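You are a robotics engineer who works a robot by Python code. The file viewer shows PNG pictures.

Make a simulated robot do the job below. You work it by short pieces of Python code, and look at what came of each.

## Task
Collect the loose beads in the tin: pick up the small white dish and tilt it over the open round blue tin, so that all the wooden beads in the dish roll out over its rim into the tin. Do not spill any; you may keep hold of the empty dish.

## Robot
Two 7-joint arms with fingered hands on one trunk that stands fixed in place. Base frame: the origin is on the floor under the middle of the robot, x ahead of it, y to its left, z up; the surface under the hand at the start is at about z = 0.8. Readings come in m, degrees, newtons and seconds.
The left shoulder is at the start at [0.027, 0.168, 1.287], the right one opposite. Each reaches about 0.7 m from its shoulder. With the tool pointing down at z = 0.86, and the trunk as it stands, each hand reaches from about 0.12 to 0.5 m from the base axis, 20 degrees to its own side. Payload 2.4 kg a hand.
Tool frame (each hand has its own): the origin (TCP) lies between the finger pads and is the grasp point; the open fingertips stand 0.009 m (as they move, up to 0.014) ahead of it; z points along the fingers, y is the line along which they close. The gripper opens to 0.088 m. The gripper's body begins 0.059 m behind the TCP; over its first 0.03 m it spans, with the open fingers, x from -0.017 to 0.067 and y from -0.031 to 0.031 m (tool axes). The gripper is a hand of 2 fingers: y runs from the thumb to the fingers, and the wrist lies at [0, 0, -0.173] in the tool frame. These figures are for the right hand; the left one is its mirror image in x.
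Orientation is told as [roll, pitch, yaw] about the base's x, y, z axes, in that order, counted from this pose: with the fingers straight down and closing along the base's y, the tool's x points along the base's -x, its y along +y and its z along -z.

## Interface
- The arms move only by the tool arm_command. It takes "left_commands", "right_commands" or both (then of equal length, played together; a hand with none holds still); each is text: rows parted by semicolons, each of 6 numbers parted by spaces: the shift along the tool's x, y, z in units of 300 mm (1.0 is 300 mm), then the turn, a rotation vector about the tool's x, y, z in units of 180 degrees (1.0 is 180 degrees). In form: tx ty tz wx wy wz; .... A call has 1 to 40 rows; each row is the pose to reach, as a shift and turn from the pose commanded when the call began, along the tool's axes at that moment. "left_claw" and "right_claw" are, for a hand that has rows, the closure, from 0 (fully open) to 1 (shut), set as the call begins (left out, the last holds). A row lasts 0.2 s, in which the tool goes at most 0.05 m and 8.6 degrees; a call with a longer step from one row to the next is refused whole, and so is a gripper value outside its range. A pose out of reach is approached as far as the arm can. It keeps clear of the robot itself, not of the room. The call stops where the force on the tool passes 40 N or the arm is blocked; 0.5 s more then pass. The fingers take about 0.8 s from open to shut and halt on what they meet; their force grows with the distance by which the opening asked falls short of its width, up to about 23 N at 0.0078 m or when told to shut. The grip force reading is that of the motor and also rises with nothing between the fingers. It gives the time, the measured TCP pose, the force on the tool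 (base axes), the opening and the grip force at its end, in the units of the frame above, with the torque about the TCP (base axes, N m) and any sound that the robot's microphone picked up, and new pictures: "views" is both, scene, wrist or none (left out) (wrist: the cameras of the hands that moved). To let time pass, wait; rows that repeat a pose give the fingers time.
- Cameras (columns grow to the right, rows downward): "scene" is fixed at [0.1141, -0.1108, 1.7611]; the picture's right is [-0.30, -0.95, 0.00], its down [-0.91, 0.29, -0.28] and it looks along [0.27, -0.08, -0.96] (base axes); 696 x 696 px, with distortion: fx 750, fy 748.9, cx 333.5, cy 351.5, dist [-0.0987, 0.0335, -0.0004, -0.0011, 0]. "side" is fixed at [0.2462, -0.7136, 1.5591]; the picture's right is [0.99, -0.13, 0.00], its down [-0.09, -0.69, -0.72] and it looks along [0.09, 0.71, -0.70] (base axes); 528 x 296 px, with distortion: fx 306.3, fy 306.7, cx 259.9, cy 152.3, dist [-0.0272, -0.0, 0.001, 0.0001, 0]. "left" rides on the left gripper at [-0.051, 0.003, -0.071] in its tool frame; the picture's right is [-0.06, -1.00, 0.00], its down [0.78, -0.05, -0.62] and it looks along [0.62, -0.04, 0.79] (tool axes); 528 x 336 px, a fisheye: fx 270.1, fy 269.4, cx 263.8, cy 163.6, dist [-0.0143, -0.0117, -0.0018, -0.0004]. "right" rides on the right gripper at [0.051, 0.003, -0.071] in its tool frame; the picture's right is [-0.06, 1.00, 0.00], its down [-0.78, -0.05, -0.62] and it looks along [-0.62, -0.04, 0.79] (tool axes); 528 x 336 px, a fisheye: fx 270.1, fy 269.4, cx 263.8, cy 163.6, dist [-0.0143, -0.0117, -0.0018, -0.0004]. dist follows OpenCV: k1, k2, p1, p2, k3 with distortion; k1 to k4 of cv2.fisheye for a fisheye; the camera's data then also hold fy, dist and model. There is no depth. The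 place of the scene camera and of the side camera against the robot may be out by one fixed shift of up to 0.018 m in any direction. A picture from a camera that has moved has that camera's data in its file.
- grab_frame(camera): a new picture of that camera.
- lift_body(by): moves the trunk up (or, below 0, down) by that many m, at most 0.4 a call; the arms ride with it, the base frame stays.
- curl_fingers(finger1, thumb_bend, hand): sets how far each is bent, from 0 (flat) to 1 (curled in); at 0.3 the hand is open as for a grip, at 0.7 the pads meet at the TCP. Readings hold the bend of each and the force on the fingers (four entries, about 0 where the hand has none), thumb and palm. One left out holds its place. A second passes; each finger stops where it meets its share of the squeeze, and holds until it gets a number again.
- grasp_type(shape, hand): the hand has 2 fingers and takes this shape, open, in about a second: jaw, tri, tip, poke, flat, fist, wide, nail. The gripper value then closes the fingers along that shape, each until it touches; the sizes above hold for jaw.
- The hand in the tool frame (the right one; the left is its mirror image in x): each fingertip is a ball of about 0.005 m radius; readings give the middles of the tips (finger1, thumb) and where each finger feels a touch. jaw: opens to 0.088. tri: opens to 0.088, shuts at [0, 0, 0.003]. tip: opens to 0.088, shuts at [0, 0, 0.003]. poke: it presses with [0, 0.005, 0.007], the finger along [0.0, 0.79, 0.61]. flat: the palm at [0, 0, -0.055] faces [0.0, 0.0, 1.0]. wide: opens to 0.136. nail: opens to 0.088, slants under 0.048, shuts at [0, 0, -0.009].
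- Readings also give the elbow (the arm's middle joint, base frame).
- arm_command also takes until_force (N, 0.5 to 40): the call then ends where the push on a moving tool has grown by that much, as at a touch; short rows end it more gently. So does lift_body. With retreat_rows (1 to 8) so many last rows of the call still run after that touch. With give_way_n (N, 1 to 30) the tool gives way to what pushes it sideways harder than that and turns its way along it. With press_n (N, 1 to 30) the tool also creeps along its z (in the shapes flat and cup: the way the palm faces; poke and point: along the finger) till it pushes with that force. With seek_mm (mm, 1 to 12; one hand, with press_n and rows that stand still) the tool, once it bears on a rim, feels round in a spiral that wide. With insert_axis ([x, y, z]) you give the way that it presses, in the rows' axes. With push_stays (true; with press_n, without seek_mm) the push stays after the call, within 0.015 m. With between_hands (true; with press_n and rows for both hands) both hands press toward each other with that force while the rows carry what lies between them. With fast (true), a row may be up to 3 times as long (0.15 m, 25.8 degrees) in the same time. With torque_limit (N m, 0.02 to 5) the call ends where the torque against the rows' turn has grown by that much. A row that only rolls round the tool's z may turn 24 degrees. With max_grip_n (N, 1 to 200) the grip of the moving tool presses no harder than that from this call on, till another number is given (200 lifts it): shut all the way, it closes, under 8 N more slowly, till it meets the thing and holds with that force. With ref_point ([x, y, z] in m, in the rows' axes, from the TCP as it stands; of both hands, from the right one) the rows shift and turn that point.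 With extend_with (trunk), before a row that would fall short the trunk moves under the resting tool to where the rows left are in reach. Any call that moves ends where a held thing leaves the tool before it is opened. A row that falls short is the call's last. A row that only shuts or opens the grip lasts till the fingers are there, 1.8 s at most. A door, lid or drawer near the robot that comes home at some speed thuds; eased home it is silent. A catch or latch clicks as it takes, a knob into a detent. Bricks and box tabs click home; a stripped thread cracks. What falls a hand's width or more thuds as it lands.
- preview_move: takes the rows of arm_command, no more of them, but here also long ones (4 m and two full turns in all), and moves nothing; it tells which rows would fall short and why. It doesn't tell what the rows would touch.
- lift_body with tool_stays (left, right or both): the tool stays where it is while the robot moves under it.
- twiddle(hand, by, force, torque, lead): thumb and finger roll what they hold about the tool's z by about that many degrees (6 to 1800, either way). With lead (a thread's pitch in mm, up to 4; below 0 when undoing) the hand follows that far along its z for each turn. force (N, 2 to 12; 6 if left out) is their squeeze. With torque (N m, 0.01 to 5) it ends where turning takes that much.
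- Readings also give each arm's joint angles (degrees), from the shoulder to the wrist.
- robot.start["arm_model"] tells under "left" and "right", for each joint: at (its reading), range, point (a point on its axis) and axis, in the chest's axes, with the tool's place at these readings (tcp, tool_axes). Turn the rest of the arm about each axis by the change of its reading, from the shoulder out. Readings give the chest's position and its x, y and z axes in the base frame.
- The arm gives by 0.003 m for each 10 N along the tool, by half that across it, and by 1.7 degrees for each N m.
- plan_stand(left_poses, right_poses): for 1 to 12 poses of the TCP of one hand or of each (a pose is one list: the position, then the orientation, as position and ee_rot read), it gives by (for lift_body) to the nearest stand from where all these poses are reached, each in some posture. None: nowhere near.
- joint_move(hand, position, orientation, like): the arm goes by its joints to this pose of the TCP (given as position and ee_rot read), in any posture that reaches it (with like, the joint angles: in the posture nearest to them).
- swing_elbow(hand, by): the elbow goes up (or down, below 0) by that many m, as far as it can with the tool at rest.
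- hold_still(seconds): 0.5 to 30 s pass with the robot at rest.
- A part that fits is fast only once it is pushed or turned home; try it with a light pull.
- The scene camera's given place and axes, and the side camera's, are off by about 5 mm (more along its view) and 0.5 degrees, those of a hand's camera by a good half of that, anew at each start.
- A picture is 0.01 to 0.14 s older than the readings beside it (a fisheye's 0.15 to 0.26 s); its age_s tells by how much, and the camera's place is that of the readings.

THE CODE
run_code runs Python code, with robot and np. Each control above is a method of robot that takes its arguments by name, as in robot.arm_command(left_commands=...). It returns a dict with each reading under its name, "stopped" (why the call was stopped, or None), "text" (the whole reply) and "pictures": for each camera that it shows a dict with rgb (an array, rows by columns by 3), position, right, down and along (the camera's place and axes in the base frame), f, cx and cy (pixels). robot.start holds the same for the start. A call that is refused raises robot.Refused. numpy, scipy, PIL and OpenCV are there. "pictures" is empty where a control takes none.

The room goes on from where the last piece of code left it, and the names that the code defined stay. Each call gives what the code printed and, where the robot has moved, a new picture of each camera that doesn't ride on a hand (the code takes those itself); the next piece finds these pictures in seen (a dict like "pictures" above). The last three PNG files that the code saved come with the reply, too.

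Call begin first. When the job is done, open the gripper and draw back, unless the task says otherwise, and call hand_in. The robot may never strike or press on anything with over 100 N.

Request:
begin()

```text
The code runs in /workdir/runs/start0.
time: 0.0
left_position: [0.412, 0.0003, 1.2412]
left_ee_rot: [0.0, 0.1, -0.1]
left_force: [0.1, 0.2, 0.0]
left_wrist_torque: [-0.02, -0.02, 0.04]
left_width: 0.088
left_gripper_force: 0.0
left_shape: jaw
left_bend: [0.3, 0.3]
left_finger forces: [0.1, 0.0, 0.1, 0.1, 0.0, 0.1]
left_fingertips: [[-0.001, 0.0487, 0.0031], [0.0002, -0.0496, 0.0033]]
left_joint angles: [98.8, 14.0, -72.8, 79.2, -86.4, 109.8, -23.1]
left_elbow: [0.2915, 0.2045, 1.3291]
right_position: [0.2972, -0.3872, 1.2115]
right_ee_rot: [-0.1, 0.0, 0.0]
right_force: [0.0, 0.2, 0.0]
right_wrist_torque: [0.01, -0.01, 0.0]
right_width: 0.0881
right_gripper_force: 0.0
right_shape: jaw
right_bend: [0.3, 0.3]
right_finger forces: [0.1, 0.0, 0.0, 0.1, 0.0, 0.1]
right_fingertips: [[0.0004, 0.0487, 0.0045], [-0.0005, -0.049, 0.0035]]
right_joint angles: [49.3, 84.3, -23.3, 105.9, -86.9, 114.8, 109.9]
right_elbow: [0.0718, -0.4365, 1.2836]
trunk travel left (down, up): [-0.516, 0.334]
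chest position: [0.0107, -0.003, 1.2872]
chest axes: [[0.9996, -0.0004, -0.029], [0.0004, 1.0, 0.0016], [0.029, -0.0016, 0.9996]]
at 0 s; pictures: scene, side
```

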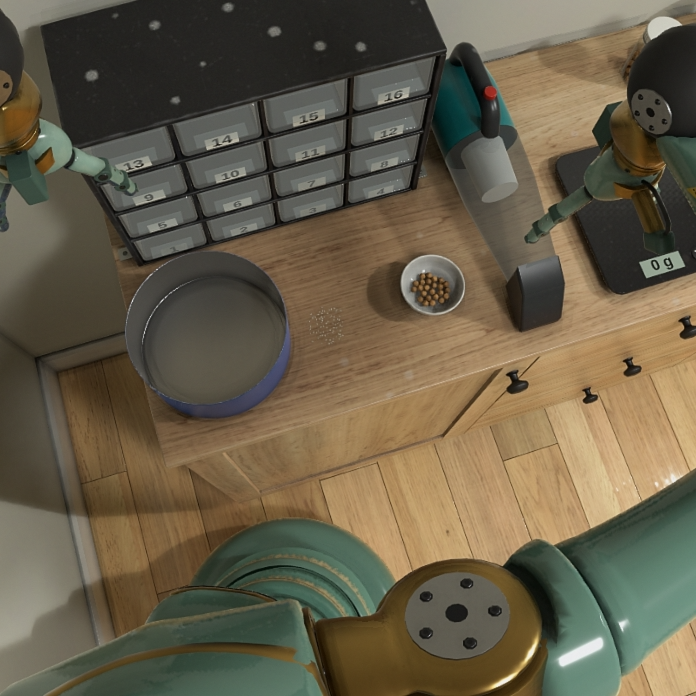

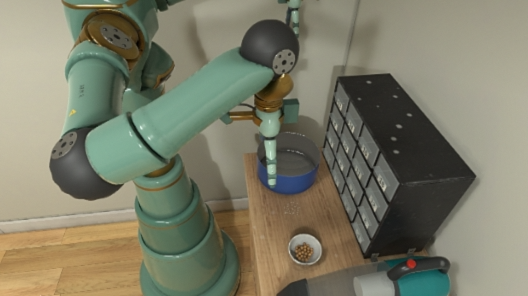

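```python
import cv2, json
from PIL import Image
s=robot.start
print(s.keys())
for k,p in s['pictures'].items():
    print(k,{a:b for a,b in p.items() if a!='rgb'})
print(s['arm_model'])
def save(p,name,box=None,z=1):
    im=Image.fromarray(p['rgb'] if isinstance(p,dict) else p)
    if box: im=im.crop(box)
    im=im.resize((int(im.width*z),int(im.height*z)),Image.BICUBIC)
    im.save(name)
save(s['pictures']['scene'],'a.png',(100,200,600,480),2.5)
save(s['pictures']['side'],'b.png',(220,110,380,296),5)
r=robot.grab_frame(camera='right')
print(r['pictures'].keys())
save(r['pictures']['right'],'c.png',None,2)
```

```text
dict_keys(['stopped', 'text', 'time', 'left_position', 'left_ee_rot', 'left_force', 'left_wrist_torque', 'left_width', 'left_gripper_force', 'left_shape', 'left_bend', 'left_finger forces', 'left_fingertips', 'left_joint angles', 'left_elbow', 'right_position', 'right_ee_rot', 'right_force', 'right_wrist_torque', 'right_width', 'right_gripper_force', 'right_shape', 'right_bend', 'right_finger forces', 'right_fingertips', 'right_joint angles', 'right_elbow', 'trunk travel left (down, up)', 'chest position', 'chest axes', 'pictures', 'arm_model'])
scene {'position': array([ 0.1141, -0.1108,  1.7611]), 'right': array([-0.3049, -0.9524,  0.    ]), 'down': array([-0.9147,  0.2928, -0.2784]), 'along': array([ 0.2652, -0.0849, -0.9605]), 'f': 750.0, 'cx': 333.5, 'cy': 351.5, 'fy': 748.9, 'dist': array([-0.0987,  0.0335, -0.0004, -0.0011,  0.    ]), 'model': 'radial', 'age_s': 0.076}
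right {'position': array([ 0.2456, -0.3823,  1.2828]), 'right': array([5.990e-02, 9.982e-01, 9.000e-04]), 'down': array([ 0.7856, -0.0477,  0.6168]), 'along': array([ 0.6158, -0.0363, -0.7871]), 'f': 270.1, 'cx': 263.8, 'cy': 163.6, 'fy': 269.4, 'dist': array([-0.0143, -0.0117, -0.0018, -0.0004]), 'model': 'fisheye', 'age_s': 0.193}
left {'position': array([0.4635, 0.0037, 1.3122]), 'right': array([ 0.0621, -0.998 , -0.0023]), 'down': array([-0.7825, -0.0501,  0.6206]), 'along': array([-0.6194, -0.0367, -0.7841]), 'f': 270.1, 'cx': 263.8, 'cy': 163.6, 'fy': 269.4, 'dist': array([-0.0143, -0.0117, -0.0018, -0.0004]), 'model': 'fisheye', 'age_s': 0.199}
side {'position': array([ 0.2462, -0.7136,  1.5591]), 'right': array([ 0.9917, -0.1285,  0.    ]), 'down': array([-0.0894, -0.6901, -0.7181]), 'along': array([ 0.0923,  0.7122, -0.6959]), 'f': 306.3, 'cx': 259.9, 'cy': 152.3, 'fy': 306.7, 'dist': array([-0.0272, -0.    ,  0.001 ,  0.0001,  0.    ]), 'model': 'radial', 'age_s': 0.082}
{'left': {'at': [98.8, 13.96, -72.79, 79.17, -86.41, 109.82, -23.12], 'range': [[-66.0, 170.0], [-23.0, 147.0], [-147.0, 147.0], [2.0, 144.0], [-164.0, 164.0], [-115.0, 115.0], [-172.0, 172.0]], 'point': [[0.0161, 0.1058, 0.0002], [0.0161, 0.1699, 0.0001], [0.0938, 0.1894, 0.0123], [0.2803, 0.2097, 0.0499], [0.3338, 0.1519, 0.0804], [0.3946, 0.0052, 0.1402], [0.3964, 0.0051, 0.0852]], 'axis': [[0.0, -1.0, 0.0016], [-0.1559, 0.0016, 0.9878], [-0.9586, -0.2415, -0.1509], [0.2195, -0.2887, -0.9319], [-0.3583, 0.8646, -0.3522], [0.9194, 0.3924, 0.0278], [-0.0311, 0.002, 0.9995]], 'slides': [False, False, False, False, False, False, False], 'tcp': [0.4, 0.0048, -0.0328], 'tool_axes': [[-0.9995, 0.0003, -0.0311], [0.0004, 1.0, -0.002], [0.0311, -0.002, -0.9995]]}, 'right': {'at': [49.34, 84.32, -23.25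, 105.89, -86.91, 114.77, 109.89], 'range': [[-66.0, 170.0], [-23.0, 147.0], [-147.0, 147.0], [2.0, 144.0], [-164.0, 164.0], [-115.0, 115.0], [-172.0, 172.0]], 'point': [[0.0161, -0.1017, 0.0005], [0.0161, -0.1658, 0.0006], [0.0222, -0.2465, -0.0045], [0.061, -0.4338, -0.0042], [0.1368, -0.435, 0.033], [0.2795, -0.3822, 0.1083], [0.2812, -0.3824, 0.0533]], 'axis': [[0.0, -1.0, 0.0016], [-0.6492, -0.0012, -0.7606], [0.0752, -0.9952, -0.0626], [-0.4391, -0.0894, 0.894], [0.8405, 0.3107, 0.4439], [-0.3407, 0.9401, -0.0129], [0.0304, -0.0027, -0.9995]], 'slides': [False, False, False, False, False, False, False], 'tcp': [0.2848, -0.3827, -0.0647], 'tool_axes': [[-0.9995, -0.0007, -0.0304], [-0.0006, 1.0, -0.0027], [0.0304, -0.0027, -0.9995]]}}
dict_keys(['right'])
at 0 s; pictures: a.png, b.png, c.png
```

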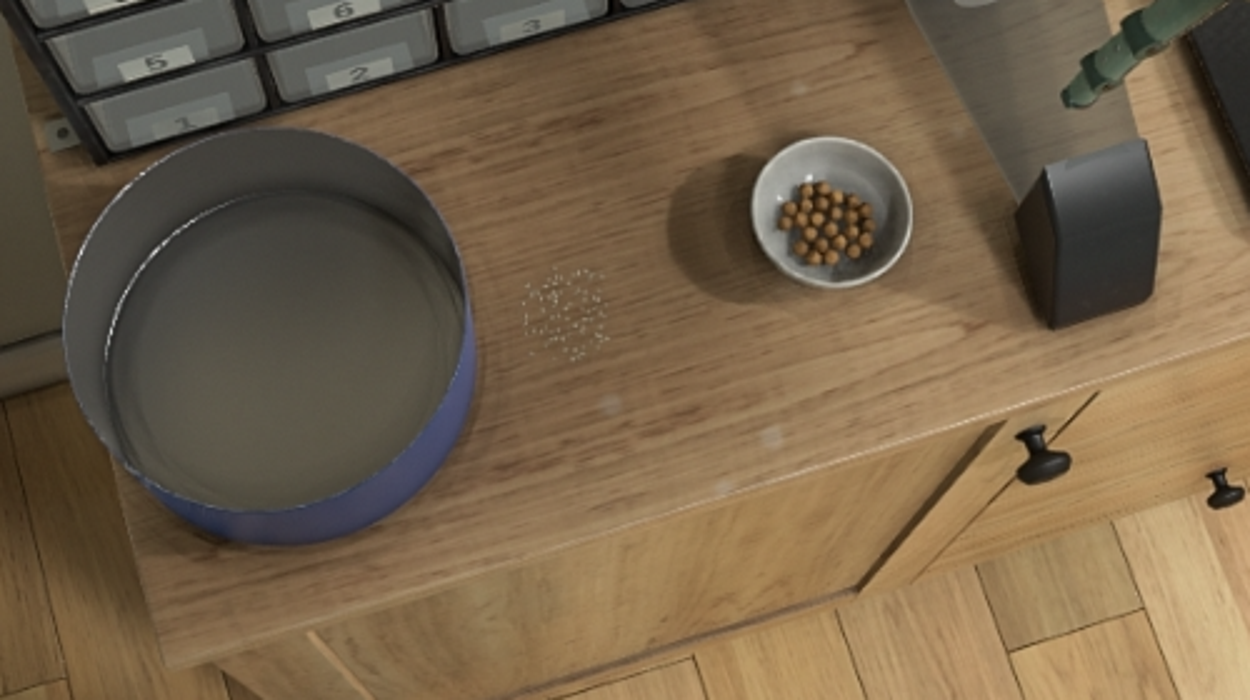

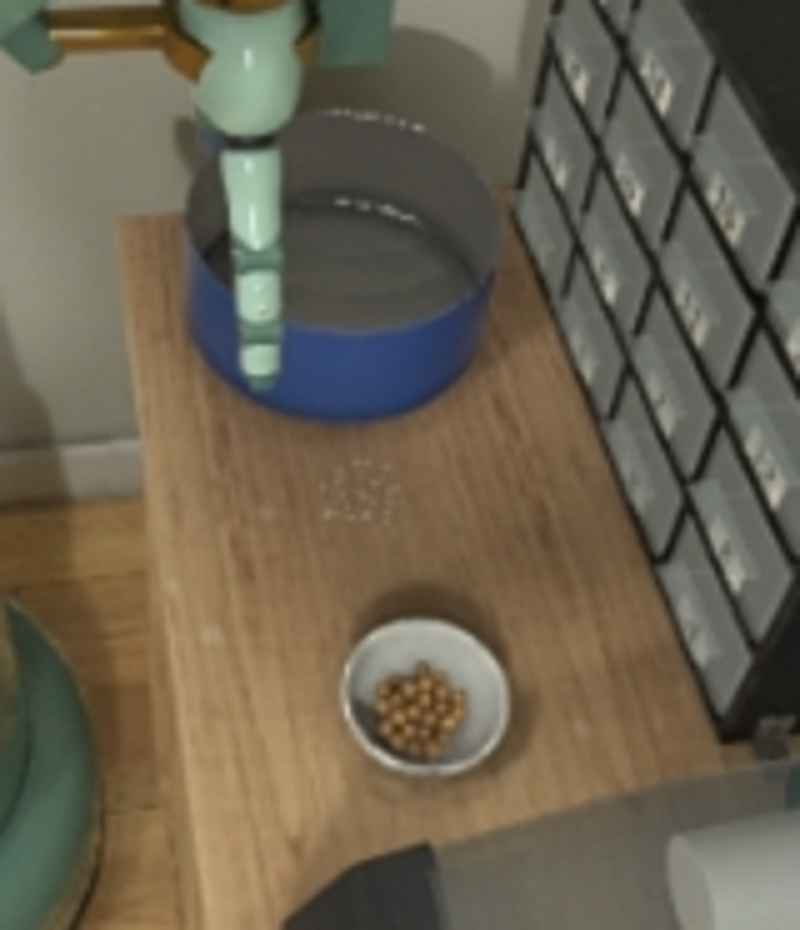

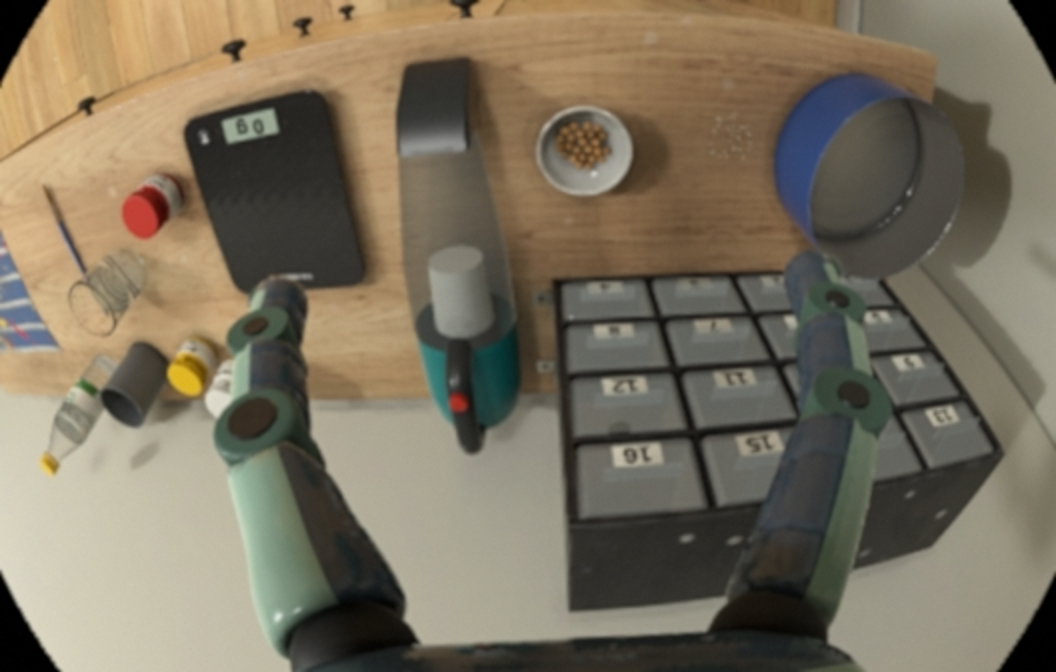

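```python
from scipy.spatial.transform import Rotation as Rot
from scipy.optimize import least_squares
def camR(p): return np.array([p['right'],p['down'],p['along']])
def K(p): return np.array([[p['f'],0,p['cx']],[0,p['fy'],p['cy']],[0,0,1.]])
def proj(p,X):
    X=np.atleast_2d(np.array(X,float)); c=(X-p['position'])@camR(p).T
    if p['model']=='fisheye':
        r=np.hypot(c[:,0],c[:,1]); th=np.arctan2(r,c[:,2]); k=p['dist']
        td=th*(1+k[0]*th**2+k[1]*th**4+k[2]*th**6+k[3]*th**8)
        return np.c_[p['f']*td*c[:,0]/r+p['cx'],p['fy']*td*c[:,1]/r+p['cy']]
    return cv2.projectPoints(c,np.zeros(3),np.zeros(3),K(p),np.array(p['dist']))[0][:,0]
def ray(p,uv):
    uv=np.array(uv,float).reshape(-1,1,2)
    if p['model']=='fisheye': n=cv2.fisheye.undistortPoints(uv,K(p),np.array(p['dist']))[:,0]
    else: n=cv2.undistortPoints(uv,K(p),np.array(p['dist']))[:,0]
    d=np.c_[n,np.ones(len(n))]@camR(p); return d/np.linalg.norm(d,axis=1)[:,None]
def onz(p,uv,z):
    d=ray(p,uv); return p['position']+d*((z-p['position'][2])/d[:,2])[:,None]
def tri(obs):
    A=np.zeros((3,3));b=np.zeros(3)
    for p,uv in obs:
        d=ray(p,uv)[0];M=np.eye(3)-np.outer(d,d);A+=M;b+=M@p['position']
    X=np.linalg.solve(A,b); return X,[ (proj(p,X)[0]-uv).round(1) for p,uv in obs]
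P=s['pictures']; sc,sd,rw=P['scene'],P['side'],r['pictures']['right']
def sa(x,y): return (100+x/2.5-.3,200+y/2.5-.3)
def sb(x,y): return (220+x/5-.4,110+y/5-.4)
def s_c(x,y): return (x/2-.25,y/2-.25)
print('dish rim centre',tri([(sc,sa(832,212)),(sd,sb(426,696)),(rw,s_c(585,150))]))
print('beads',tri([(sc,sa(826,222)),(sd,sb(420,712)),(rw,s_c(582,145))]))
print('crumbs',tri([(sc,sa(567,311)),(sd,sb(361,492)),(rw,s_c(731,137))]))
print('corner',tri([(sc,sa(167,667)),(sd,sb(119,218)),(rw,s_c(936,57))]))
def fitcirc(obs,x0):
    def res(x):
        out=[]
        for p,uv in obs:
            Q=onz(p,uv,x[2]); out+=list(np.hypot(Q[:,0]-x[0],Q[:,1]-x[1])-x[3])
        return np.array(out)
    f=least_squares(res,x0); return f.x,np.round(f.fun*1000,1)
print(fitcirc([(sc,[sa(*q) for q in [(752,210),(832,137),(913,215),(835,288),(775,158),(890,268)]]),(sd,[sb(*q) for q in [(342,695),(420,618),(511,700),(430,775)]]),(rw,[s_c(*q) for q in [(537,150),(585,105),(633,152),(585,195)]])],[.38,-.28,.84,.04]))
print(fitcirc([(sc,[sa(*q) for q in [(64,330),(270,128),(467,290),(270,512),(140,175),(420,187),(400,455),(135,472)]]),(sd,[sb(*q) for q in [(186,225),(350,110),(503,215),(350,331),(450,305)]]),(rw,[s_c(*q) for q in [(810,200),(905,97),(964,170),(870,277),(835,135)]])],[.38,0,.9,.1]))
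save(P['left'],'a.png',None,2)
```

```text
dish rim centre (array([ 0.40906624, -0.34301262,  0.8404688 ]), [array([0.9, 5. ]), array([-0.2,  0. ]), array([-0.2,  4.2])])
beads (array([ 0.40920533, -0.34304301,  0.82401926]), [array([1.7, 5.3]), array([ 0.4, -0. ]), array([0.4, 3.6])])
crumbs (array([ 0.40714395, -0.19768323,  0.81262055]), [array([2. , 5.3]), array([-0.2,  0.6]), array([1.1, 4.5])])
corner (array([0.28971611, 0.05248213, 0.8064645 ]), [array([3. , 4.8]), array([0.7, 1.4]), array([2.8, 3.1])])
(array([ 0.41047767, -0.34246793,  0.8415006 ,  0.04267993]), array([ 0.1,  5.7,  0.1, -5.9,  3.8, -3.9,  1. ,  1.1, -0.4,  0.7, -0.1,
        7.5, -0.5, -9.2]))
(array([ 0.42425918, -0.05031514,  0.89623363,  0.09783748]), array([  3.6,   7.7,  -1. ,  -6.3,   8.3,   3.9,  -7.2,  -2.9,   3.3,
         5.2,  -1.6,  -3.9,  -6.4,   3.8,   7.6,  -6.7, -16.5,   9.1]))
at 0 s; pictures: a.png
```

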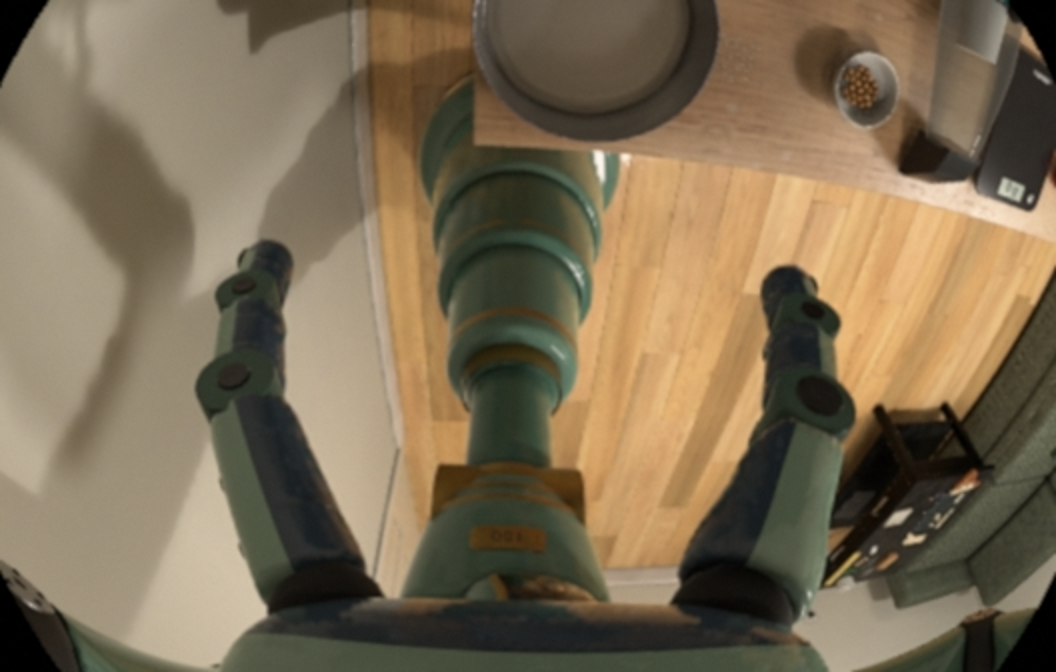

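```python
R0=np.diag([-1.,1,-1])
def RR(rpy): return Rot.from_euler('xyz',rpy,degrees=True).as_matrix()@R0
def rpy(R): return Rot.from_matrix(R@R0.T).as_euler('xyz',degrees=True)
last=s
def pose(h='right'): return np.array(last[h+'_position'],float),RR(last[h+'_ee_rot'])
def rows_from(poses,h='right',base=None):
    p0,Ra=base if base is not None else pose(h); out=[]
    for p,R in poses:
        t=Ra.T@(np.array(p)-p0)/0.3; w=Rot.from_matrix(Ra.T@R).as_rotvec()/np.pi
        out.append(' '.join('%.5f'%v for v in np.r_[t,w]))
    return '; '.join(out)
def interp(a,b,step=0.025,ang=5,smooth=True):
    (p0,Ra),(p1,Rb)=a,b; p1=np.array(p1,float)
    w=Rot.from_matrix(Ra.T@Rb).as_rotvec()
    n=max(np.linalg.norm(p1-p0)/step,np.degrees(np.linalg.norm(w))/ang)
    n=max(1,int(np.ceil(n*(1.57 if smooth else 1))))
    ts=np.arange(1,n+1)/n
    if smooth: ts=(1-np.cos(np.pi*ts))/2
    return [(p0+(p1-p0)*t,Ra@Rot.from_rotvec(w*t).as_matrix()) for t in ts]
def rep(h='right'):
    print('stopped',last['stopped'],'t',last['time'],*[ (k,last[h+'_'+k]) for k in ['position','ee_rot','force','wrist_torque','width','gripper_force','joint angles','elbow']])
    for l in last['text'].split('\n'):
        if 'sound' in l.lower() or 'heard' in l.lower(): print(l)
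def play(poses,h='right',**kw):
    global last
    last=robot.arm_command(**{h+'_commands':rows_from(poses,h)},**kw); rep(h); return last
def go(p,R,h='right',step=0.025,ang=5,smooth=True,**kw):
    return play(interp(pose(h),(p,R),step,ang,smooth),h,**kw)
def prev(poses,h='right'):
    print(robot.preview_move(**{h+'_commands':rows_from(poses,h)})['text'])
prev(interp(pose(),([.32,-.34,.96],RR([0,0,0]))))
```

```text
every row is in reach
right fingertips at the last pose, as now bent (base frame): [[0.318, -0.289, 0.957], [0.318, -0.387, 0.958]]
at 0 s; pictures: scene, side
```

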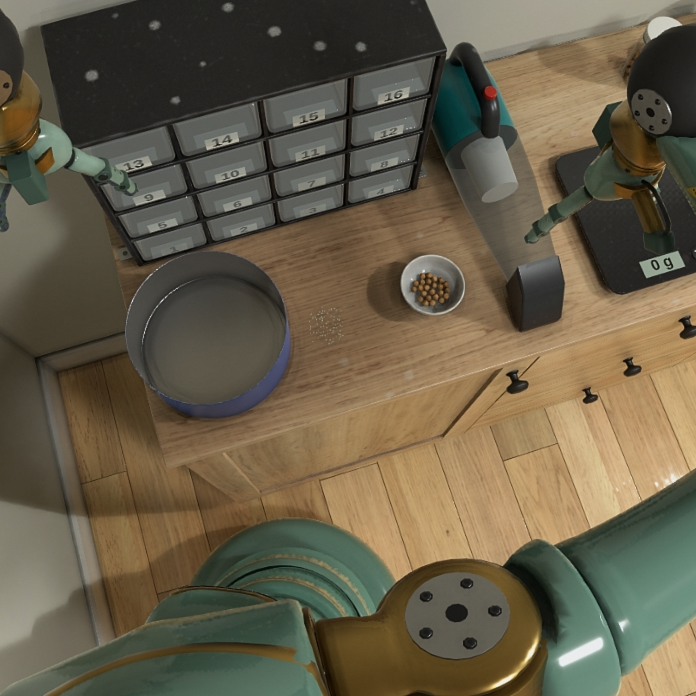

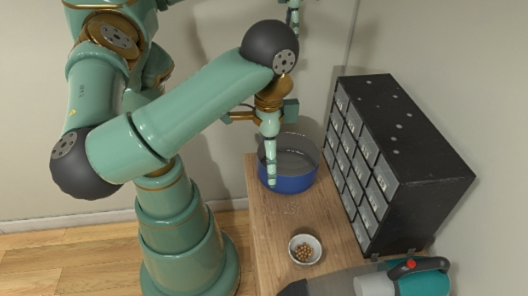

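```python
views=[]
def snap(cam='right'):
    robot.hold_still(seconds=0.5)
    return robot.grab_frame(camera=cam)['pictures'][cam]
go([.32,-.34,.96],RR([0,0,0]),step=.035)
views.append(snap()); save(views[-1],'a.png',None,2)
go([.41,-.33,.93],RR([0,0,0]),step=.035)
views.append(snap()); save(views[-1],'b.png',None,2)
go([.32,-.28,.88],RR([0,-15,0]),step=.035)
views.append(snap()); save(views[-1],'c.png',None,2)
```

```text
stopped None t 3.0 ('position', [0.3181, -0.3373, 0.9599]) ('ee_rot', [0.0, 0.1, 0.0]) ('force', [0.0, -0.7, 0.1]) ('wrist_torque', [-0.01, 0.02, -0.02]) ('width', 0.0881) ('gripper_force', 0.0) ('joint angles', [24.7, 71.5, -42.2, 103.2, -111.1, 77.4, 115.7]) ('elbow', [0.0851, -0.4152, 1.199])
stopped None t 5.5 ('position', [0.408, -0.3306, 0.9319]) ('ee_rot', [0.0, 0.0, 0.0]) ('force', [0.5, 0.7, -0.3]) ('wrist_torque', [-0.02, 0.02, 0.03]) ('width', 0.0881) ('gripper_force', 0.0) ('joint angles', [40.6, 50.0, -46.0, 73.6, -119.1, 82.4, 103.2]) ('elbow', [0.1615, -0.3637, 1.1533])
stopped None t 7.6 ('position', [0.3217, -0.2809, 0.8777]) ('ee_rot', [0.1, -15.1, -0.1]) ('force', [0.0, 0.2, 0.0]) ('wrist_torque', [0.0, -0.04, -0.01]) ('width', 0.0881) ('gripper_force', 0.0) ('joint angles', [13.1, 61.4, -45.4, 104.6, -137.9, 58.2, 130.4]) ('elbow', [0.073, -0.3993, 1.1484])
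at 8 s; pictures: scene, side, a.png, b.png, c.png
```

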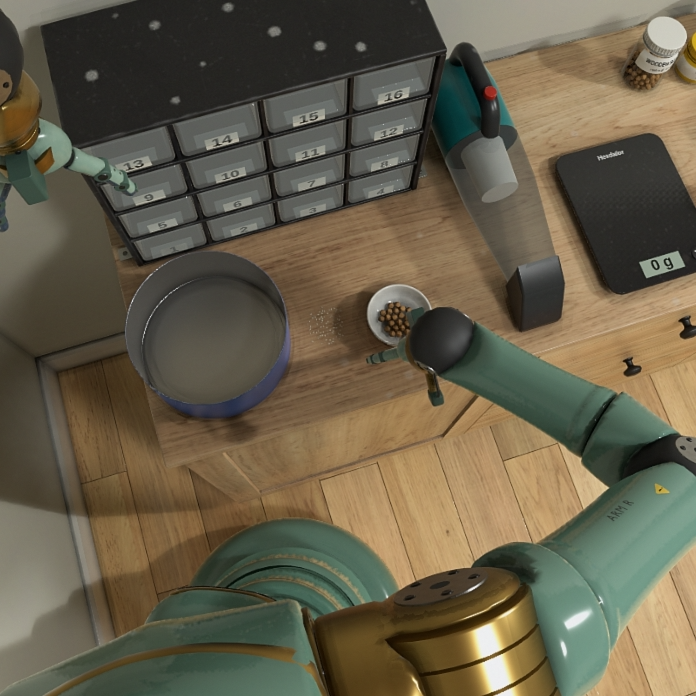

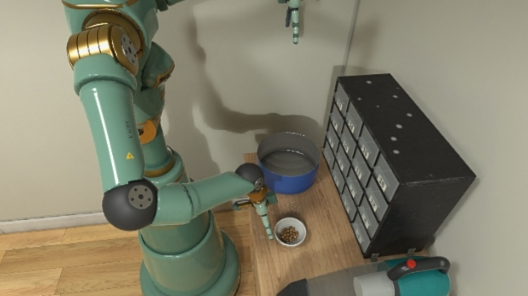

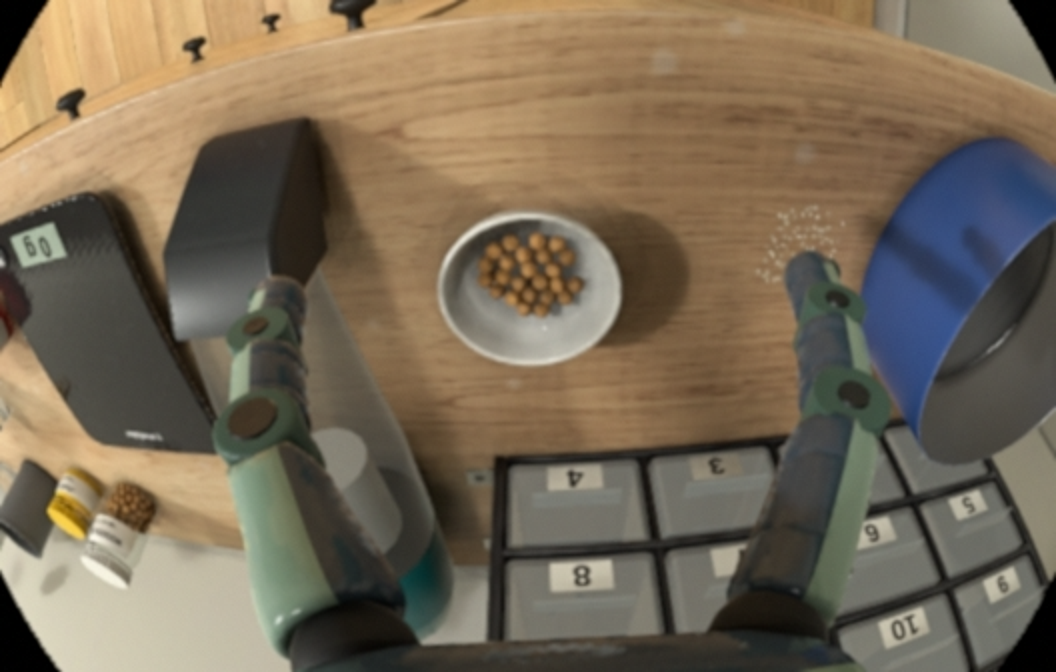

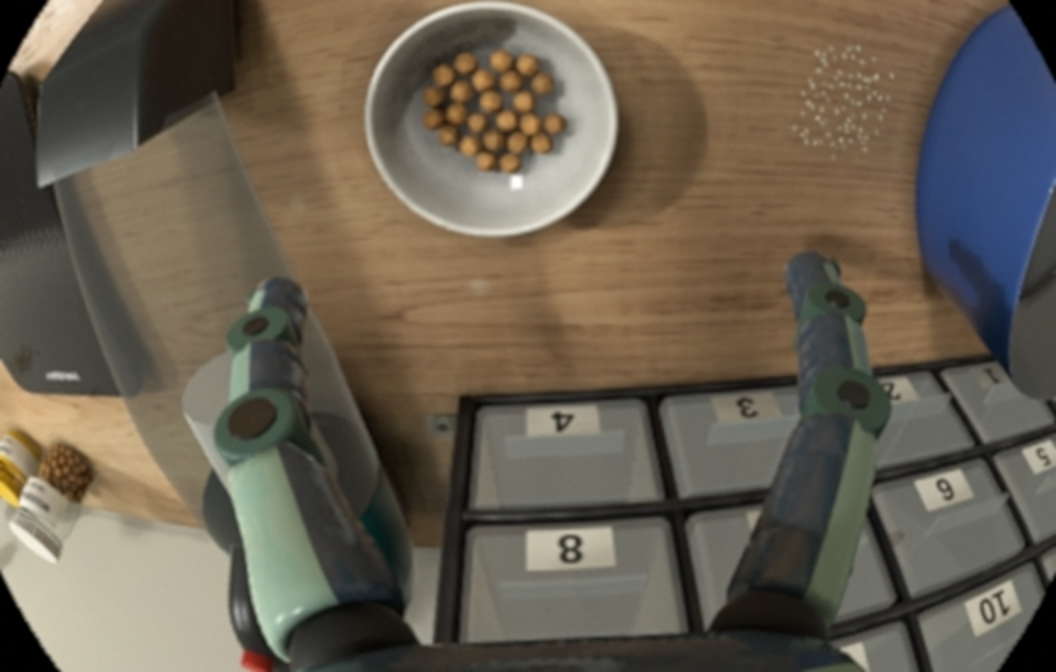

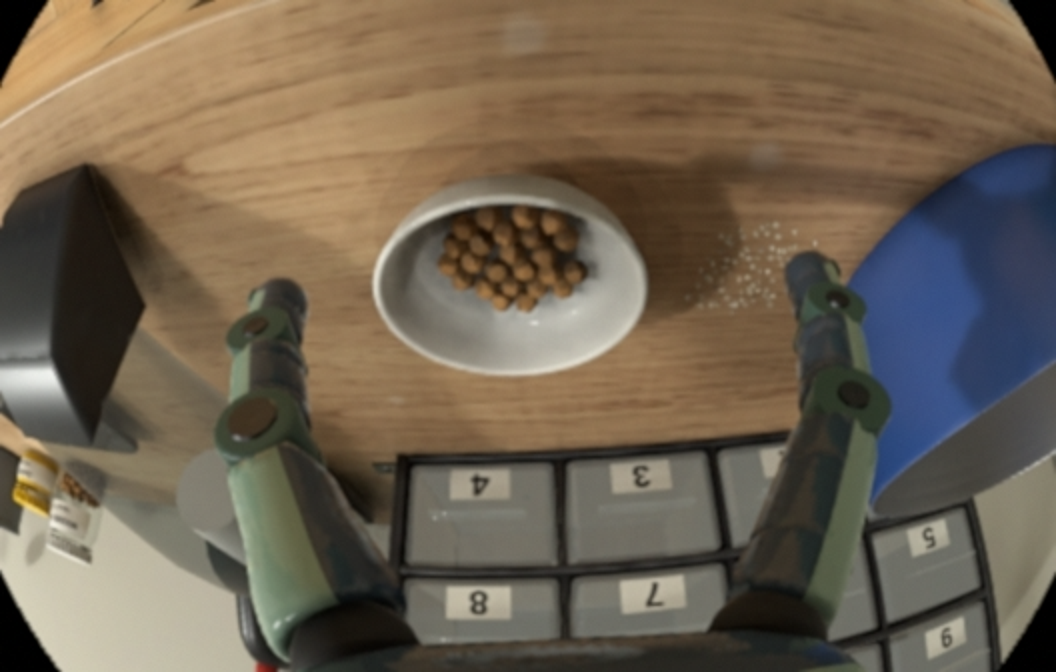

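```python
print(last['text'])
def edgefit(p,c0,box,n=48):
    pass
o=[(views[0],[s_c(*q) for q in [(438,288),(530,212),(622,290),(530,365),(466,234),(595,234),(468,345),(595,344)]]),
   (views[1],[s_c(*q) for q in [(365,118),(490,2),(618,120),(492,237),(402,36),(580,36),(402,203),(582,203)]]),
   (rw,[s_c(*q) for q in [(537,150),(585,105),(633,152),(585,195)]])]
print('old',fitcirc(o,[.4,-.34,.84,.04]))
print('bead',tri([(views[0],s_c(576,285)),(views[1],s_c(554,124))]))
print('spot',tri([(views[0],s_c(375,325)),(views[1],s_c(297,203))]))
print('spot2',tri([(views[0],s_c(664,62)),(views[2],s_c(522,34)),(rw,s_c(651,38))]))
print('cab corner',tri([(views[0],s_c(497,458)),(views[1],s_c(461,397)),(views[2],s_c(398,455)),(rw,s_c(555,280))]))
views.append(snap())
save(views[-1],'a.png',(150,50,370,220),5)
save(views[1],'b.png',(150,0,370,170),5)
save(seen['scene'],'c.png',(280,220,520,400),4)
print(onz(sc,[(433,285)],.84),onz(sc,[(399,316)],.84))
```

```text
time: 7.6
left_position: [0.412, 0.0006, 1.2414]
left_ee_rot: [0.0, 0.1, -0.1]
left_force: [-0.7, -0.7, -0.6]
left_wrist_torque: [0.01, -0.01, -0.02]
left_width: 0.088
left_gripper_force: 0.0
left_shape: jaw
left_bend: [0.3, 0.3]
left_finger forces: [0.1, 0.0, 0.0, 0.0, 0.1, 0.0]
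left_fingertips: [[-0.001, 0.0487, 0.0031], [0.0002, -0.0496, 0.0033]]
left_joint angles: [98.9, 13.8, -72.8, 78.9, -86.4, 109.9, -23.2]
left_elbow: [0.2928, 0.2087, 1.331]
right_position: [0.3217, -0.2809, 0.8777]
right_ee_rot: [0.1, -15.1, -0.1]
right_force: [0.0, 0.2, 0.0]
right_wrist_torque: [0.0, -0.04, -0.01]
right_width: 0.0881
right_gripper_force: 0.0
right_shape: jaw
right_bend: [0.3, 0.3]
right_finger forces: [0.0, 0.0, 0.0, 0.0, 0.0, 0.0]
right_fingertips: [[0.0004, 0.0487, 0.0045], [0.0004, -0.0501, 0.0033]]
right_joint angles: [13.1, 61.4, -45.4, 104.6, -137.9, 58.2, 130.4]
right_elbow: [0.073, -0.3993, 1.1484]
right joints allow a turn about the tool's z of: [90.0, -340.0]
trunk travel left (down, up): [-0.516, 0.334]
chest position: [0.0114, -0.0003, 1.2868]
chest axes: [[0.9996, 0.0, -0.029], [0.0, 1.0, 0.0012], [0.029, -0.0012, 0.9996]]
old (array([ 0.40879409, -0.34159386,  0.82818055,  0.0427504 ]), array([ 0.4,  0. , -0.8,  0.2,  0.2, -0.4,  0.4,  0.2, -0.4, -0.9,  0.2,
        0.5, -0.8, -0.5,  0.4,  0.7, -0.4,  2.3,  0.4, -1.6]))
bead (array([ 0.4147703 , -0.31974455,  0.81220858]), [array([ 0.2, -0. ]), array([-0.3,  0. ])])
spot (array([ 0.44140167, -0.43086115,  0.80085379]), [array([-0.,  0.]), array([ 0., -0.])])
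spot2 (array([ 0.30768156, -0.27816593,  0.79860579]), [array([-0.2, -0.9]), array([1.5, 1.5]), array([-0.3,  0. ])])
cab corner (array([ 0.55995304, -0.37374064,  0.80106136]), [array([ 0.2, -0.7]), array([ 0. , -0.7]), array([1. , 1.2]), array([-0.8,  0.1])])
[[ 0.41538583 -0.34478     0.84      ]] [[ 0.38824865 -0.28784092  0.84      ]]
at 9 s; pictures: scene, side, a.png, b.png, c.png
```

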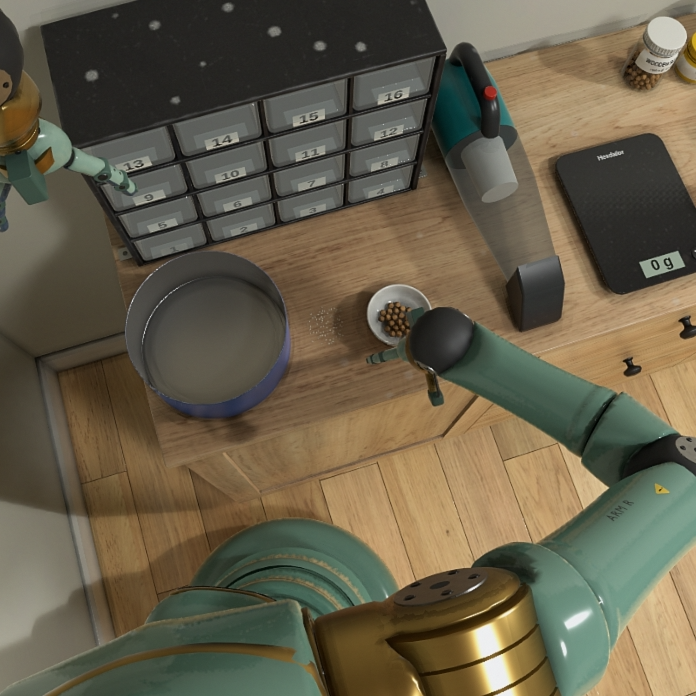

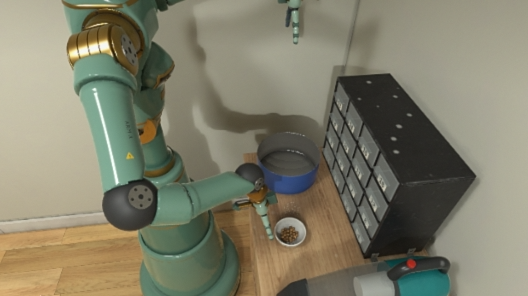

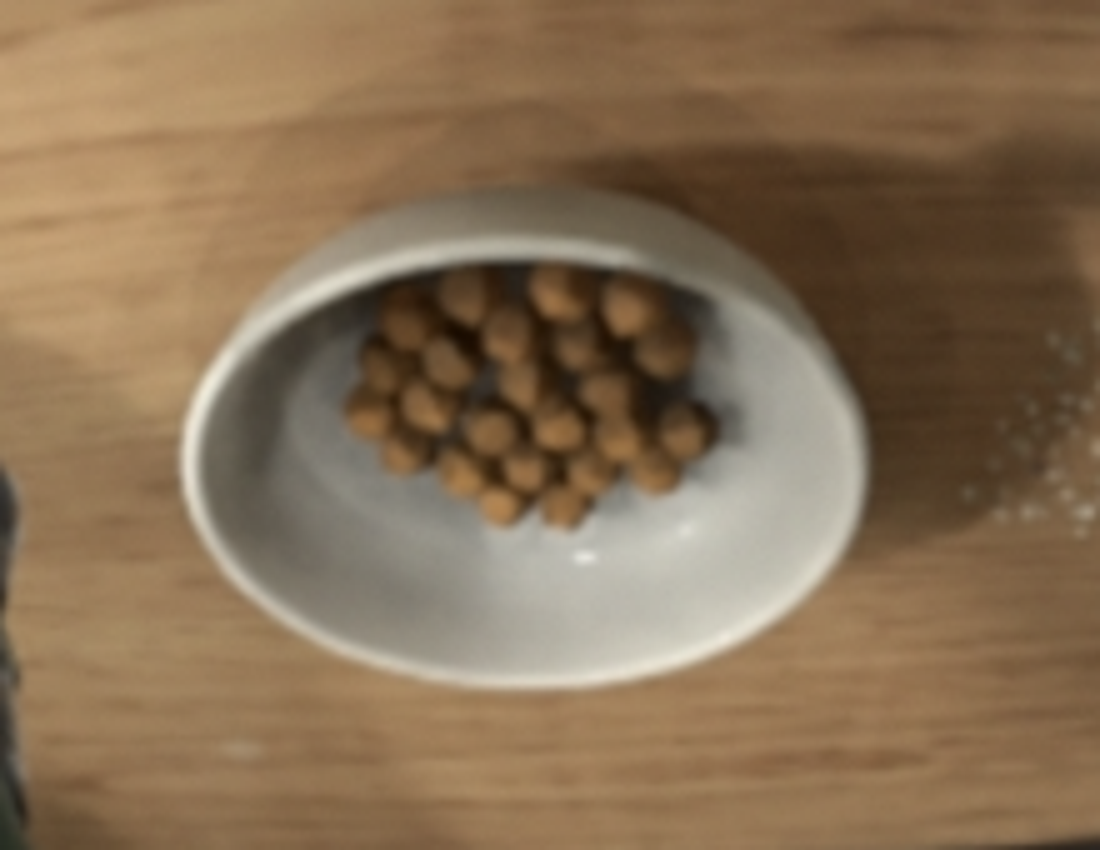

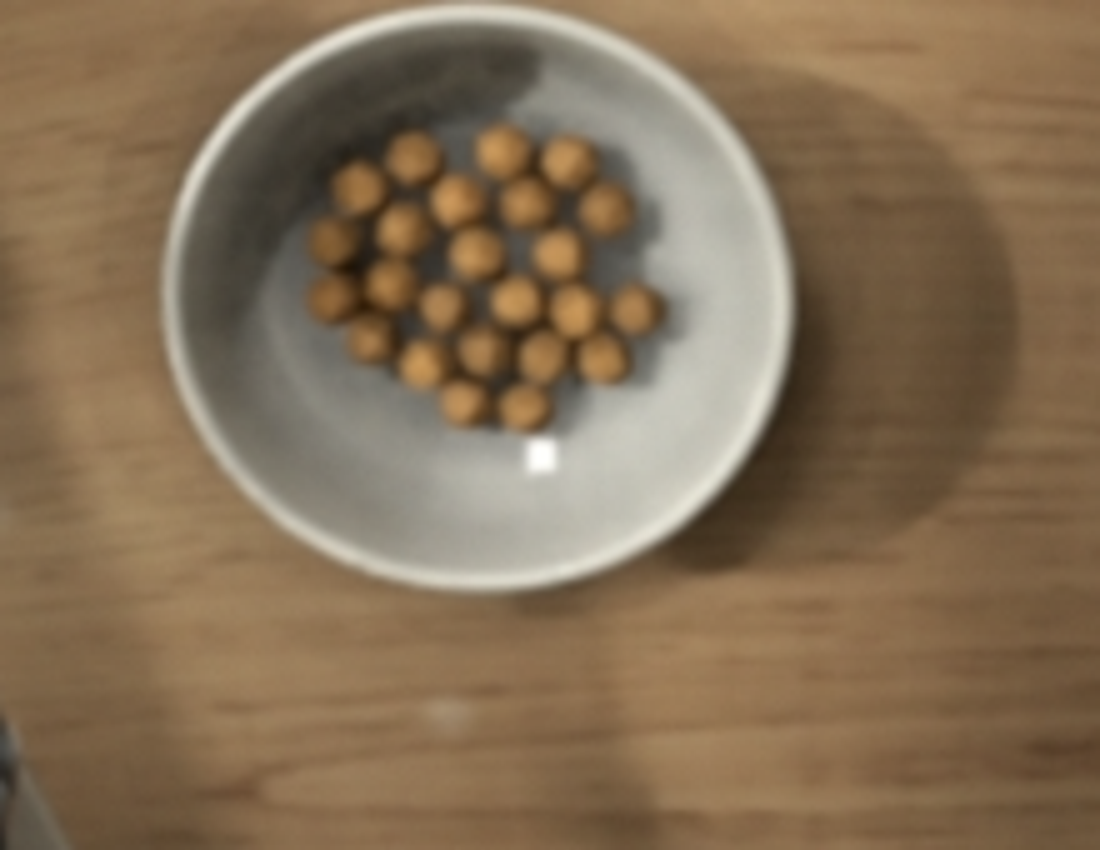

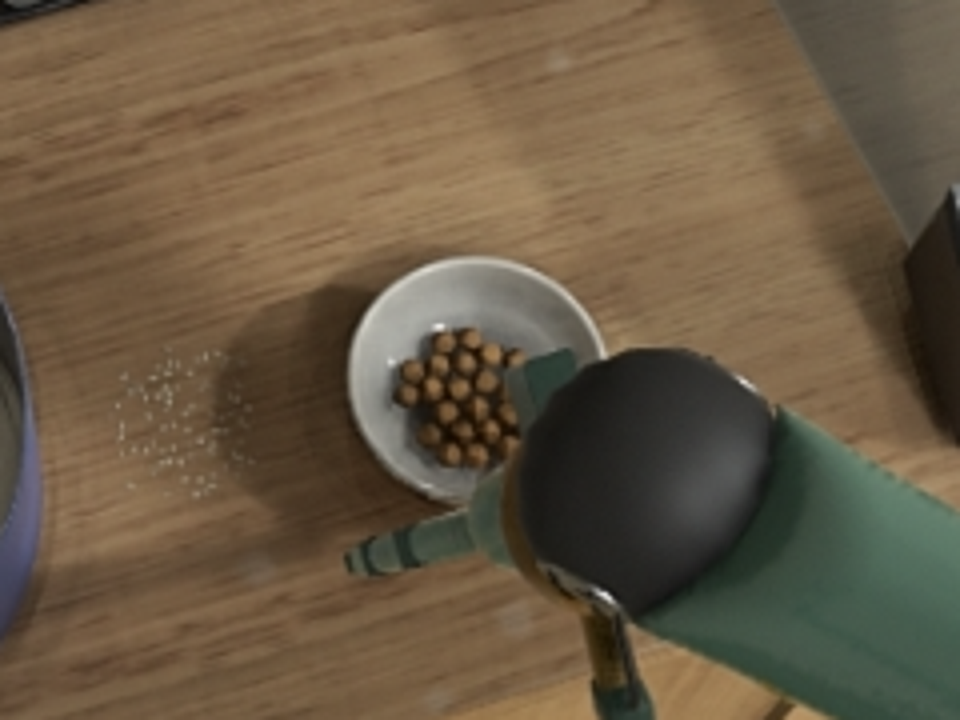

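```python
go([.285,-.28,.85],RR([0,-35,0]),step=.03)
views.append(snap()); save(views[-1],'a.png',(170,60,360,220),6)
go([.35,-.28,.90],RR([0,0,0]),step=.03)
views.append(snap()); save(views[-1],'b.png',None,2)
```

```text
stopped None t 10.6 ('position', [0.2857, -0.2799, 0.8511]) ('ee_rot', [-0.1, -34.9, 0.4]) ('force', [0.1, 0.2, -0.4]) ('wrist_torque', [0.01, -0.01, -0.03]) ('width', 0.0881) ('gripper_force', 0.1) ('joint angles', [-24.8, 40.7, -8.5, 108.2, -164.1, 40.9, 117.9]) ('elbow', [-0.0409, -0.3426, 1.0902])
stopped None t 13.5 ('position', [0.3493, -0.279, 0.9007]) ('ee_rot', [-0.1, 0.0, 0.0]) ('force', [-0.4, 0.1, 0.1]) ('wrist_torque', [-0.01, 0.01, 0.03]) ('width', 0.0881) ('gripper_force', 0.0) ('joint angles', [15.6, 41.4, -22.1, 93.0, -136.8, 91.2, 108.5]) ('elbow', [0.1011, -0.3375, 1.0886])
at 14 s; pictures: scene, side, a.png, b.png
```

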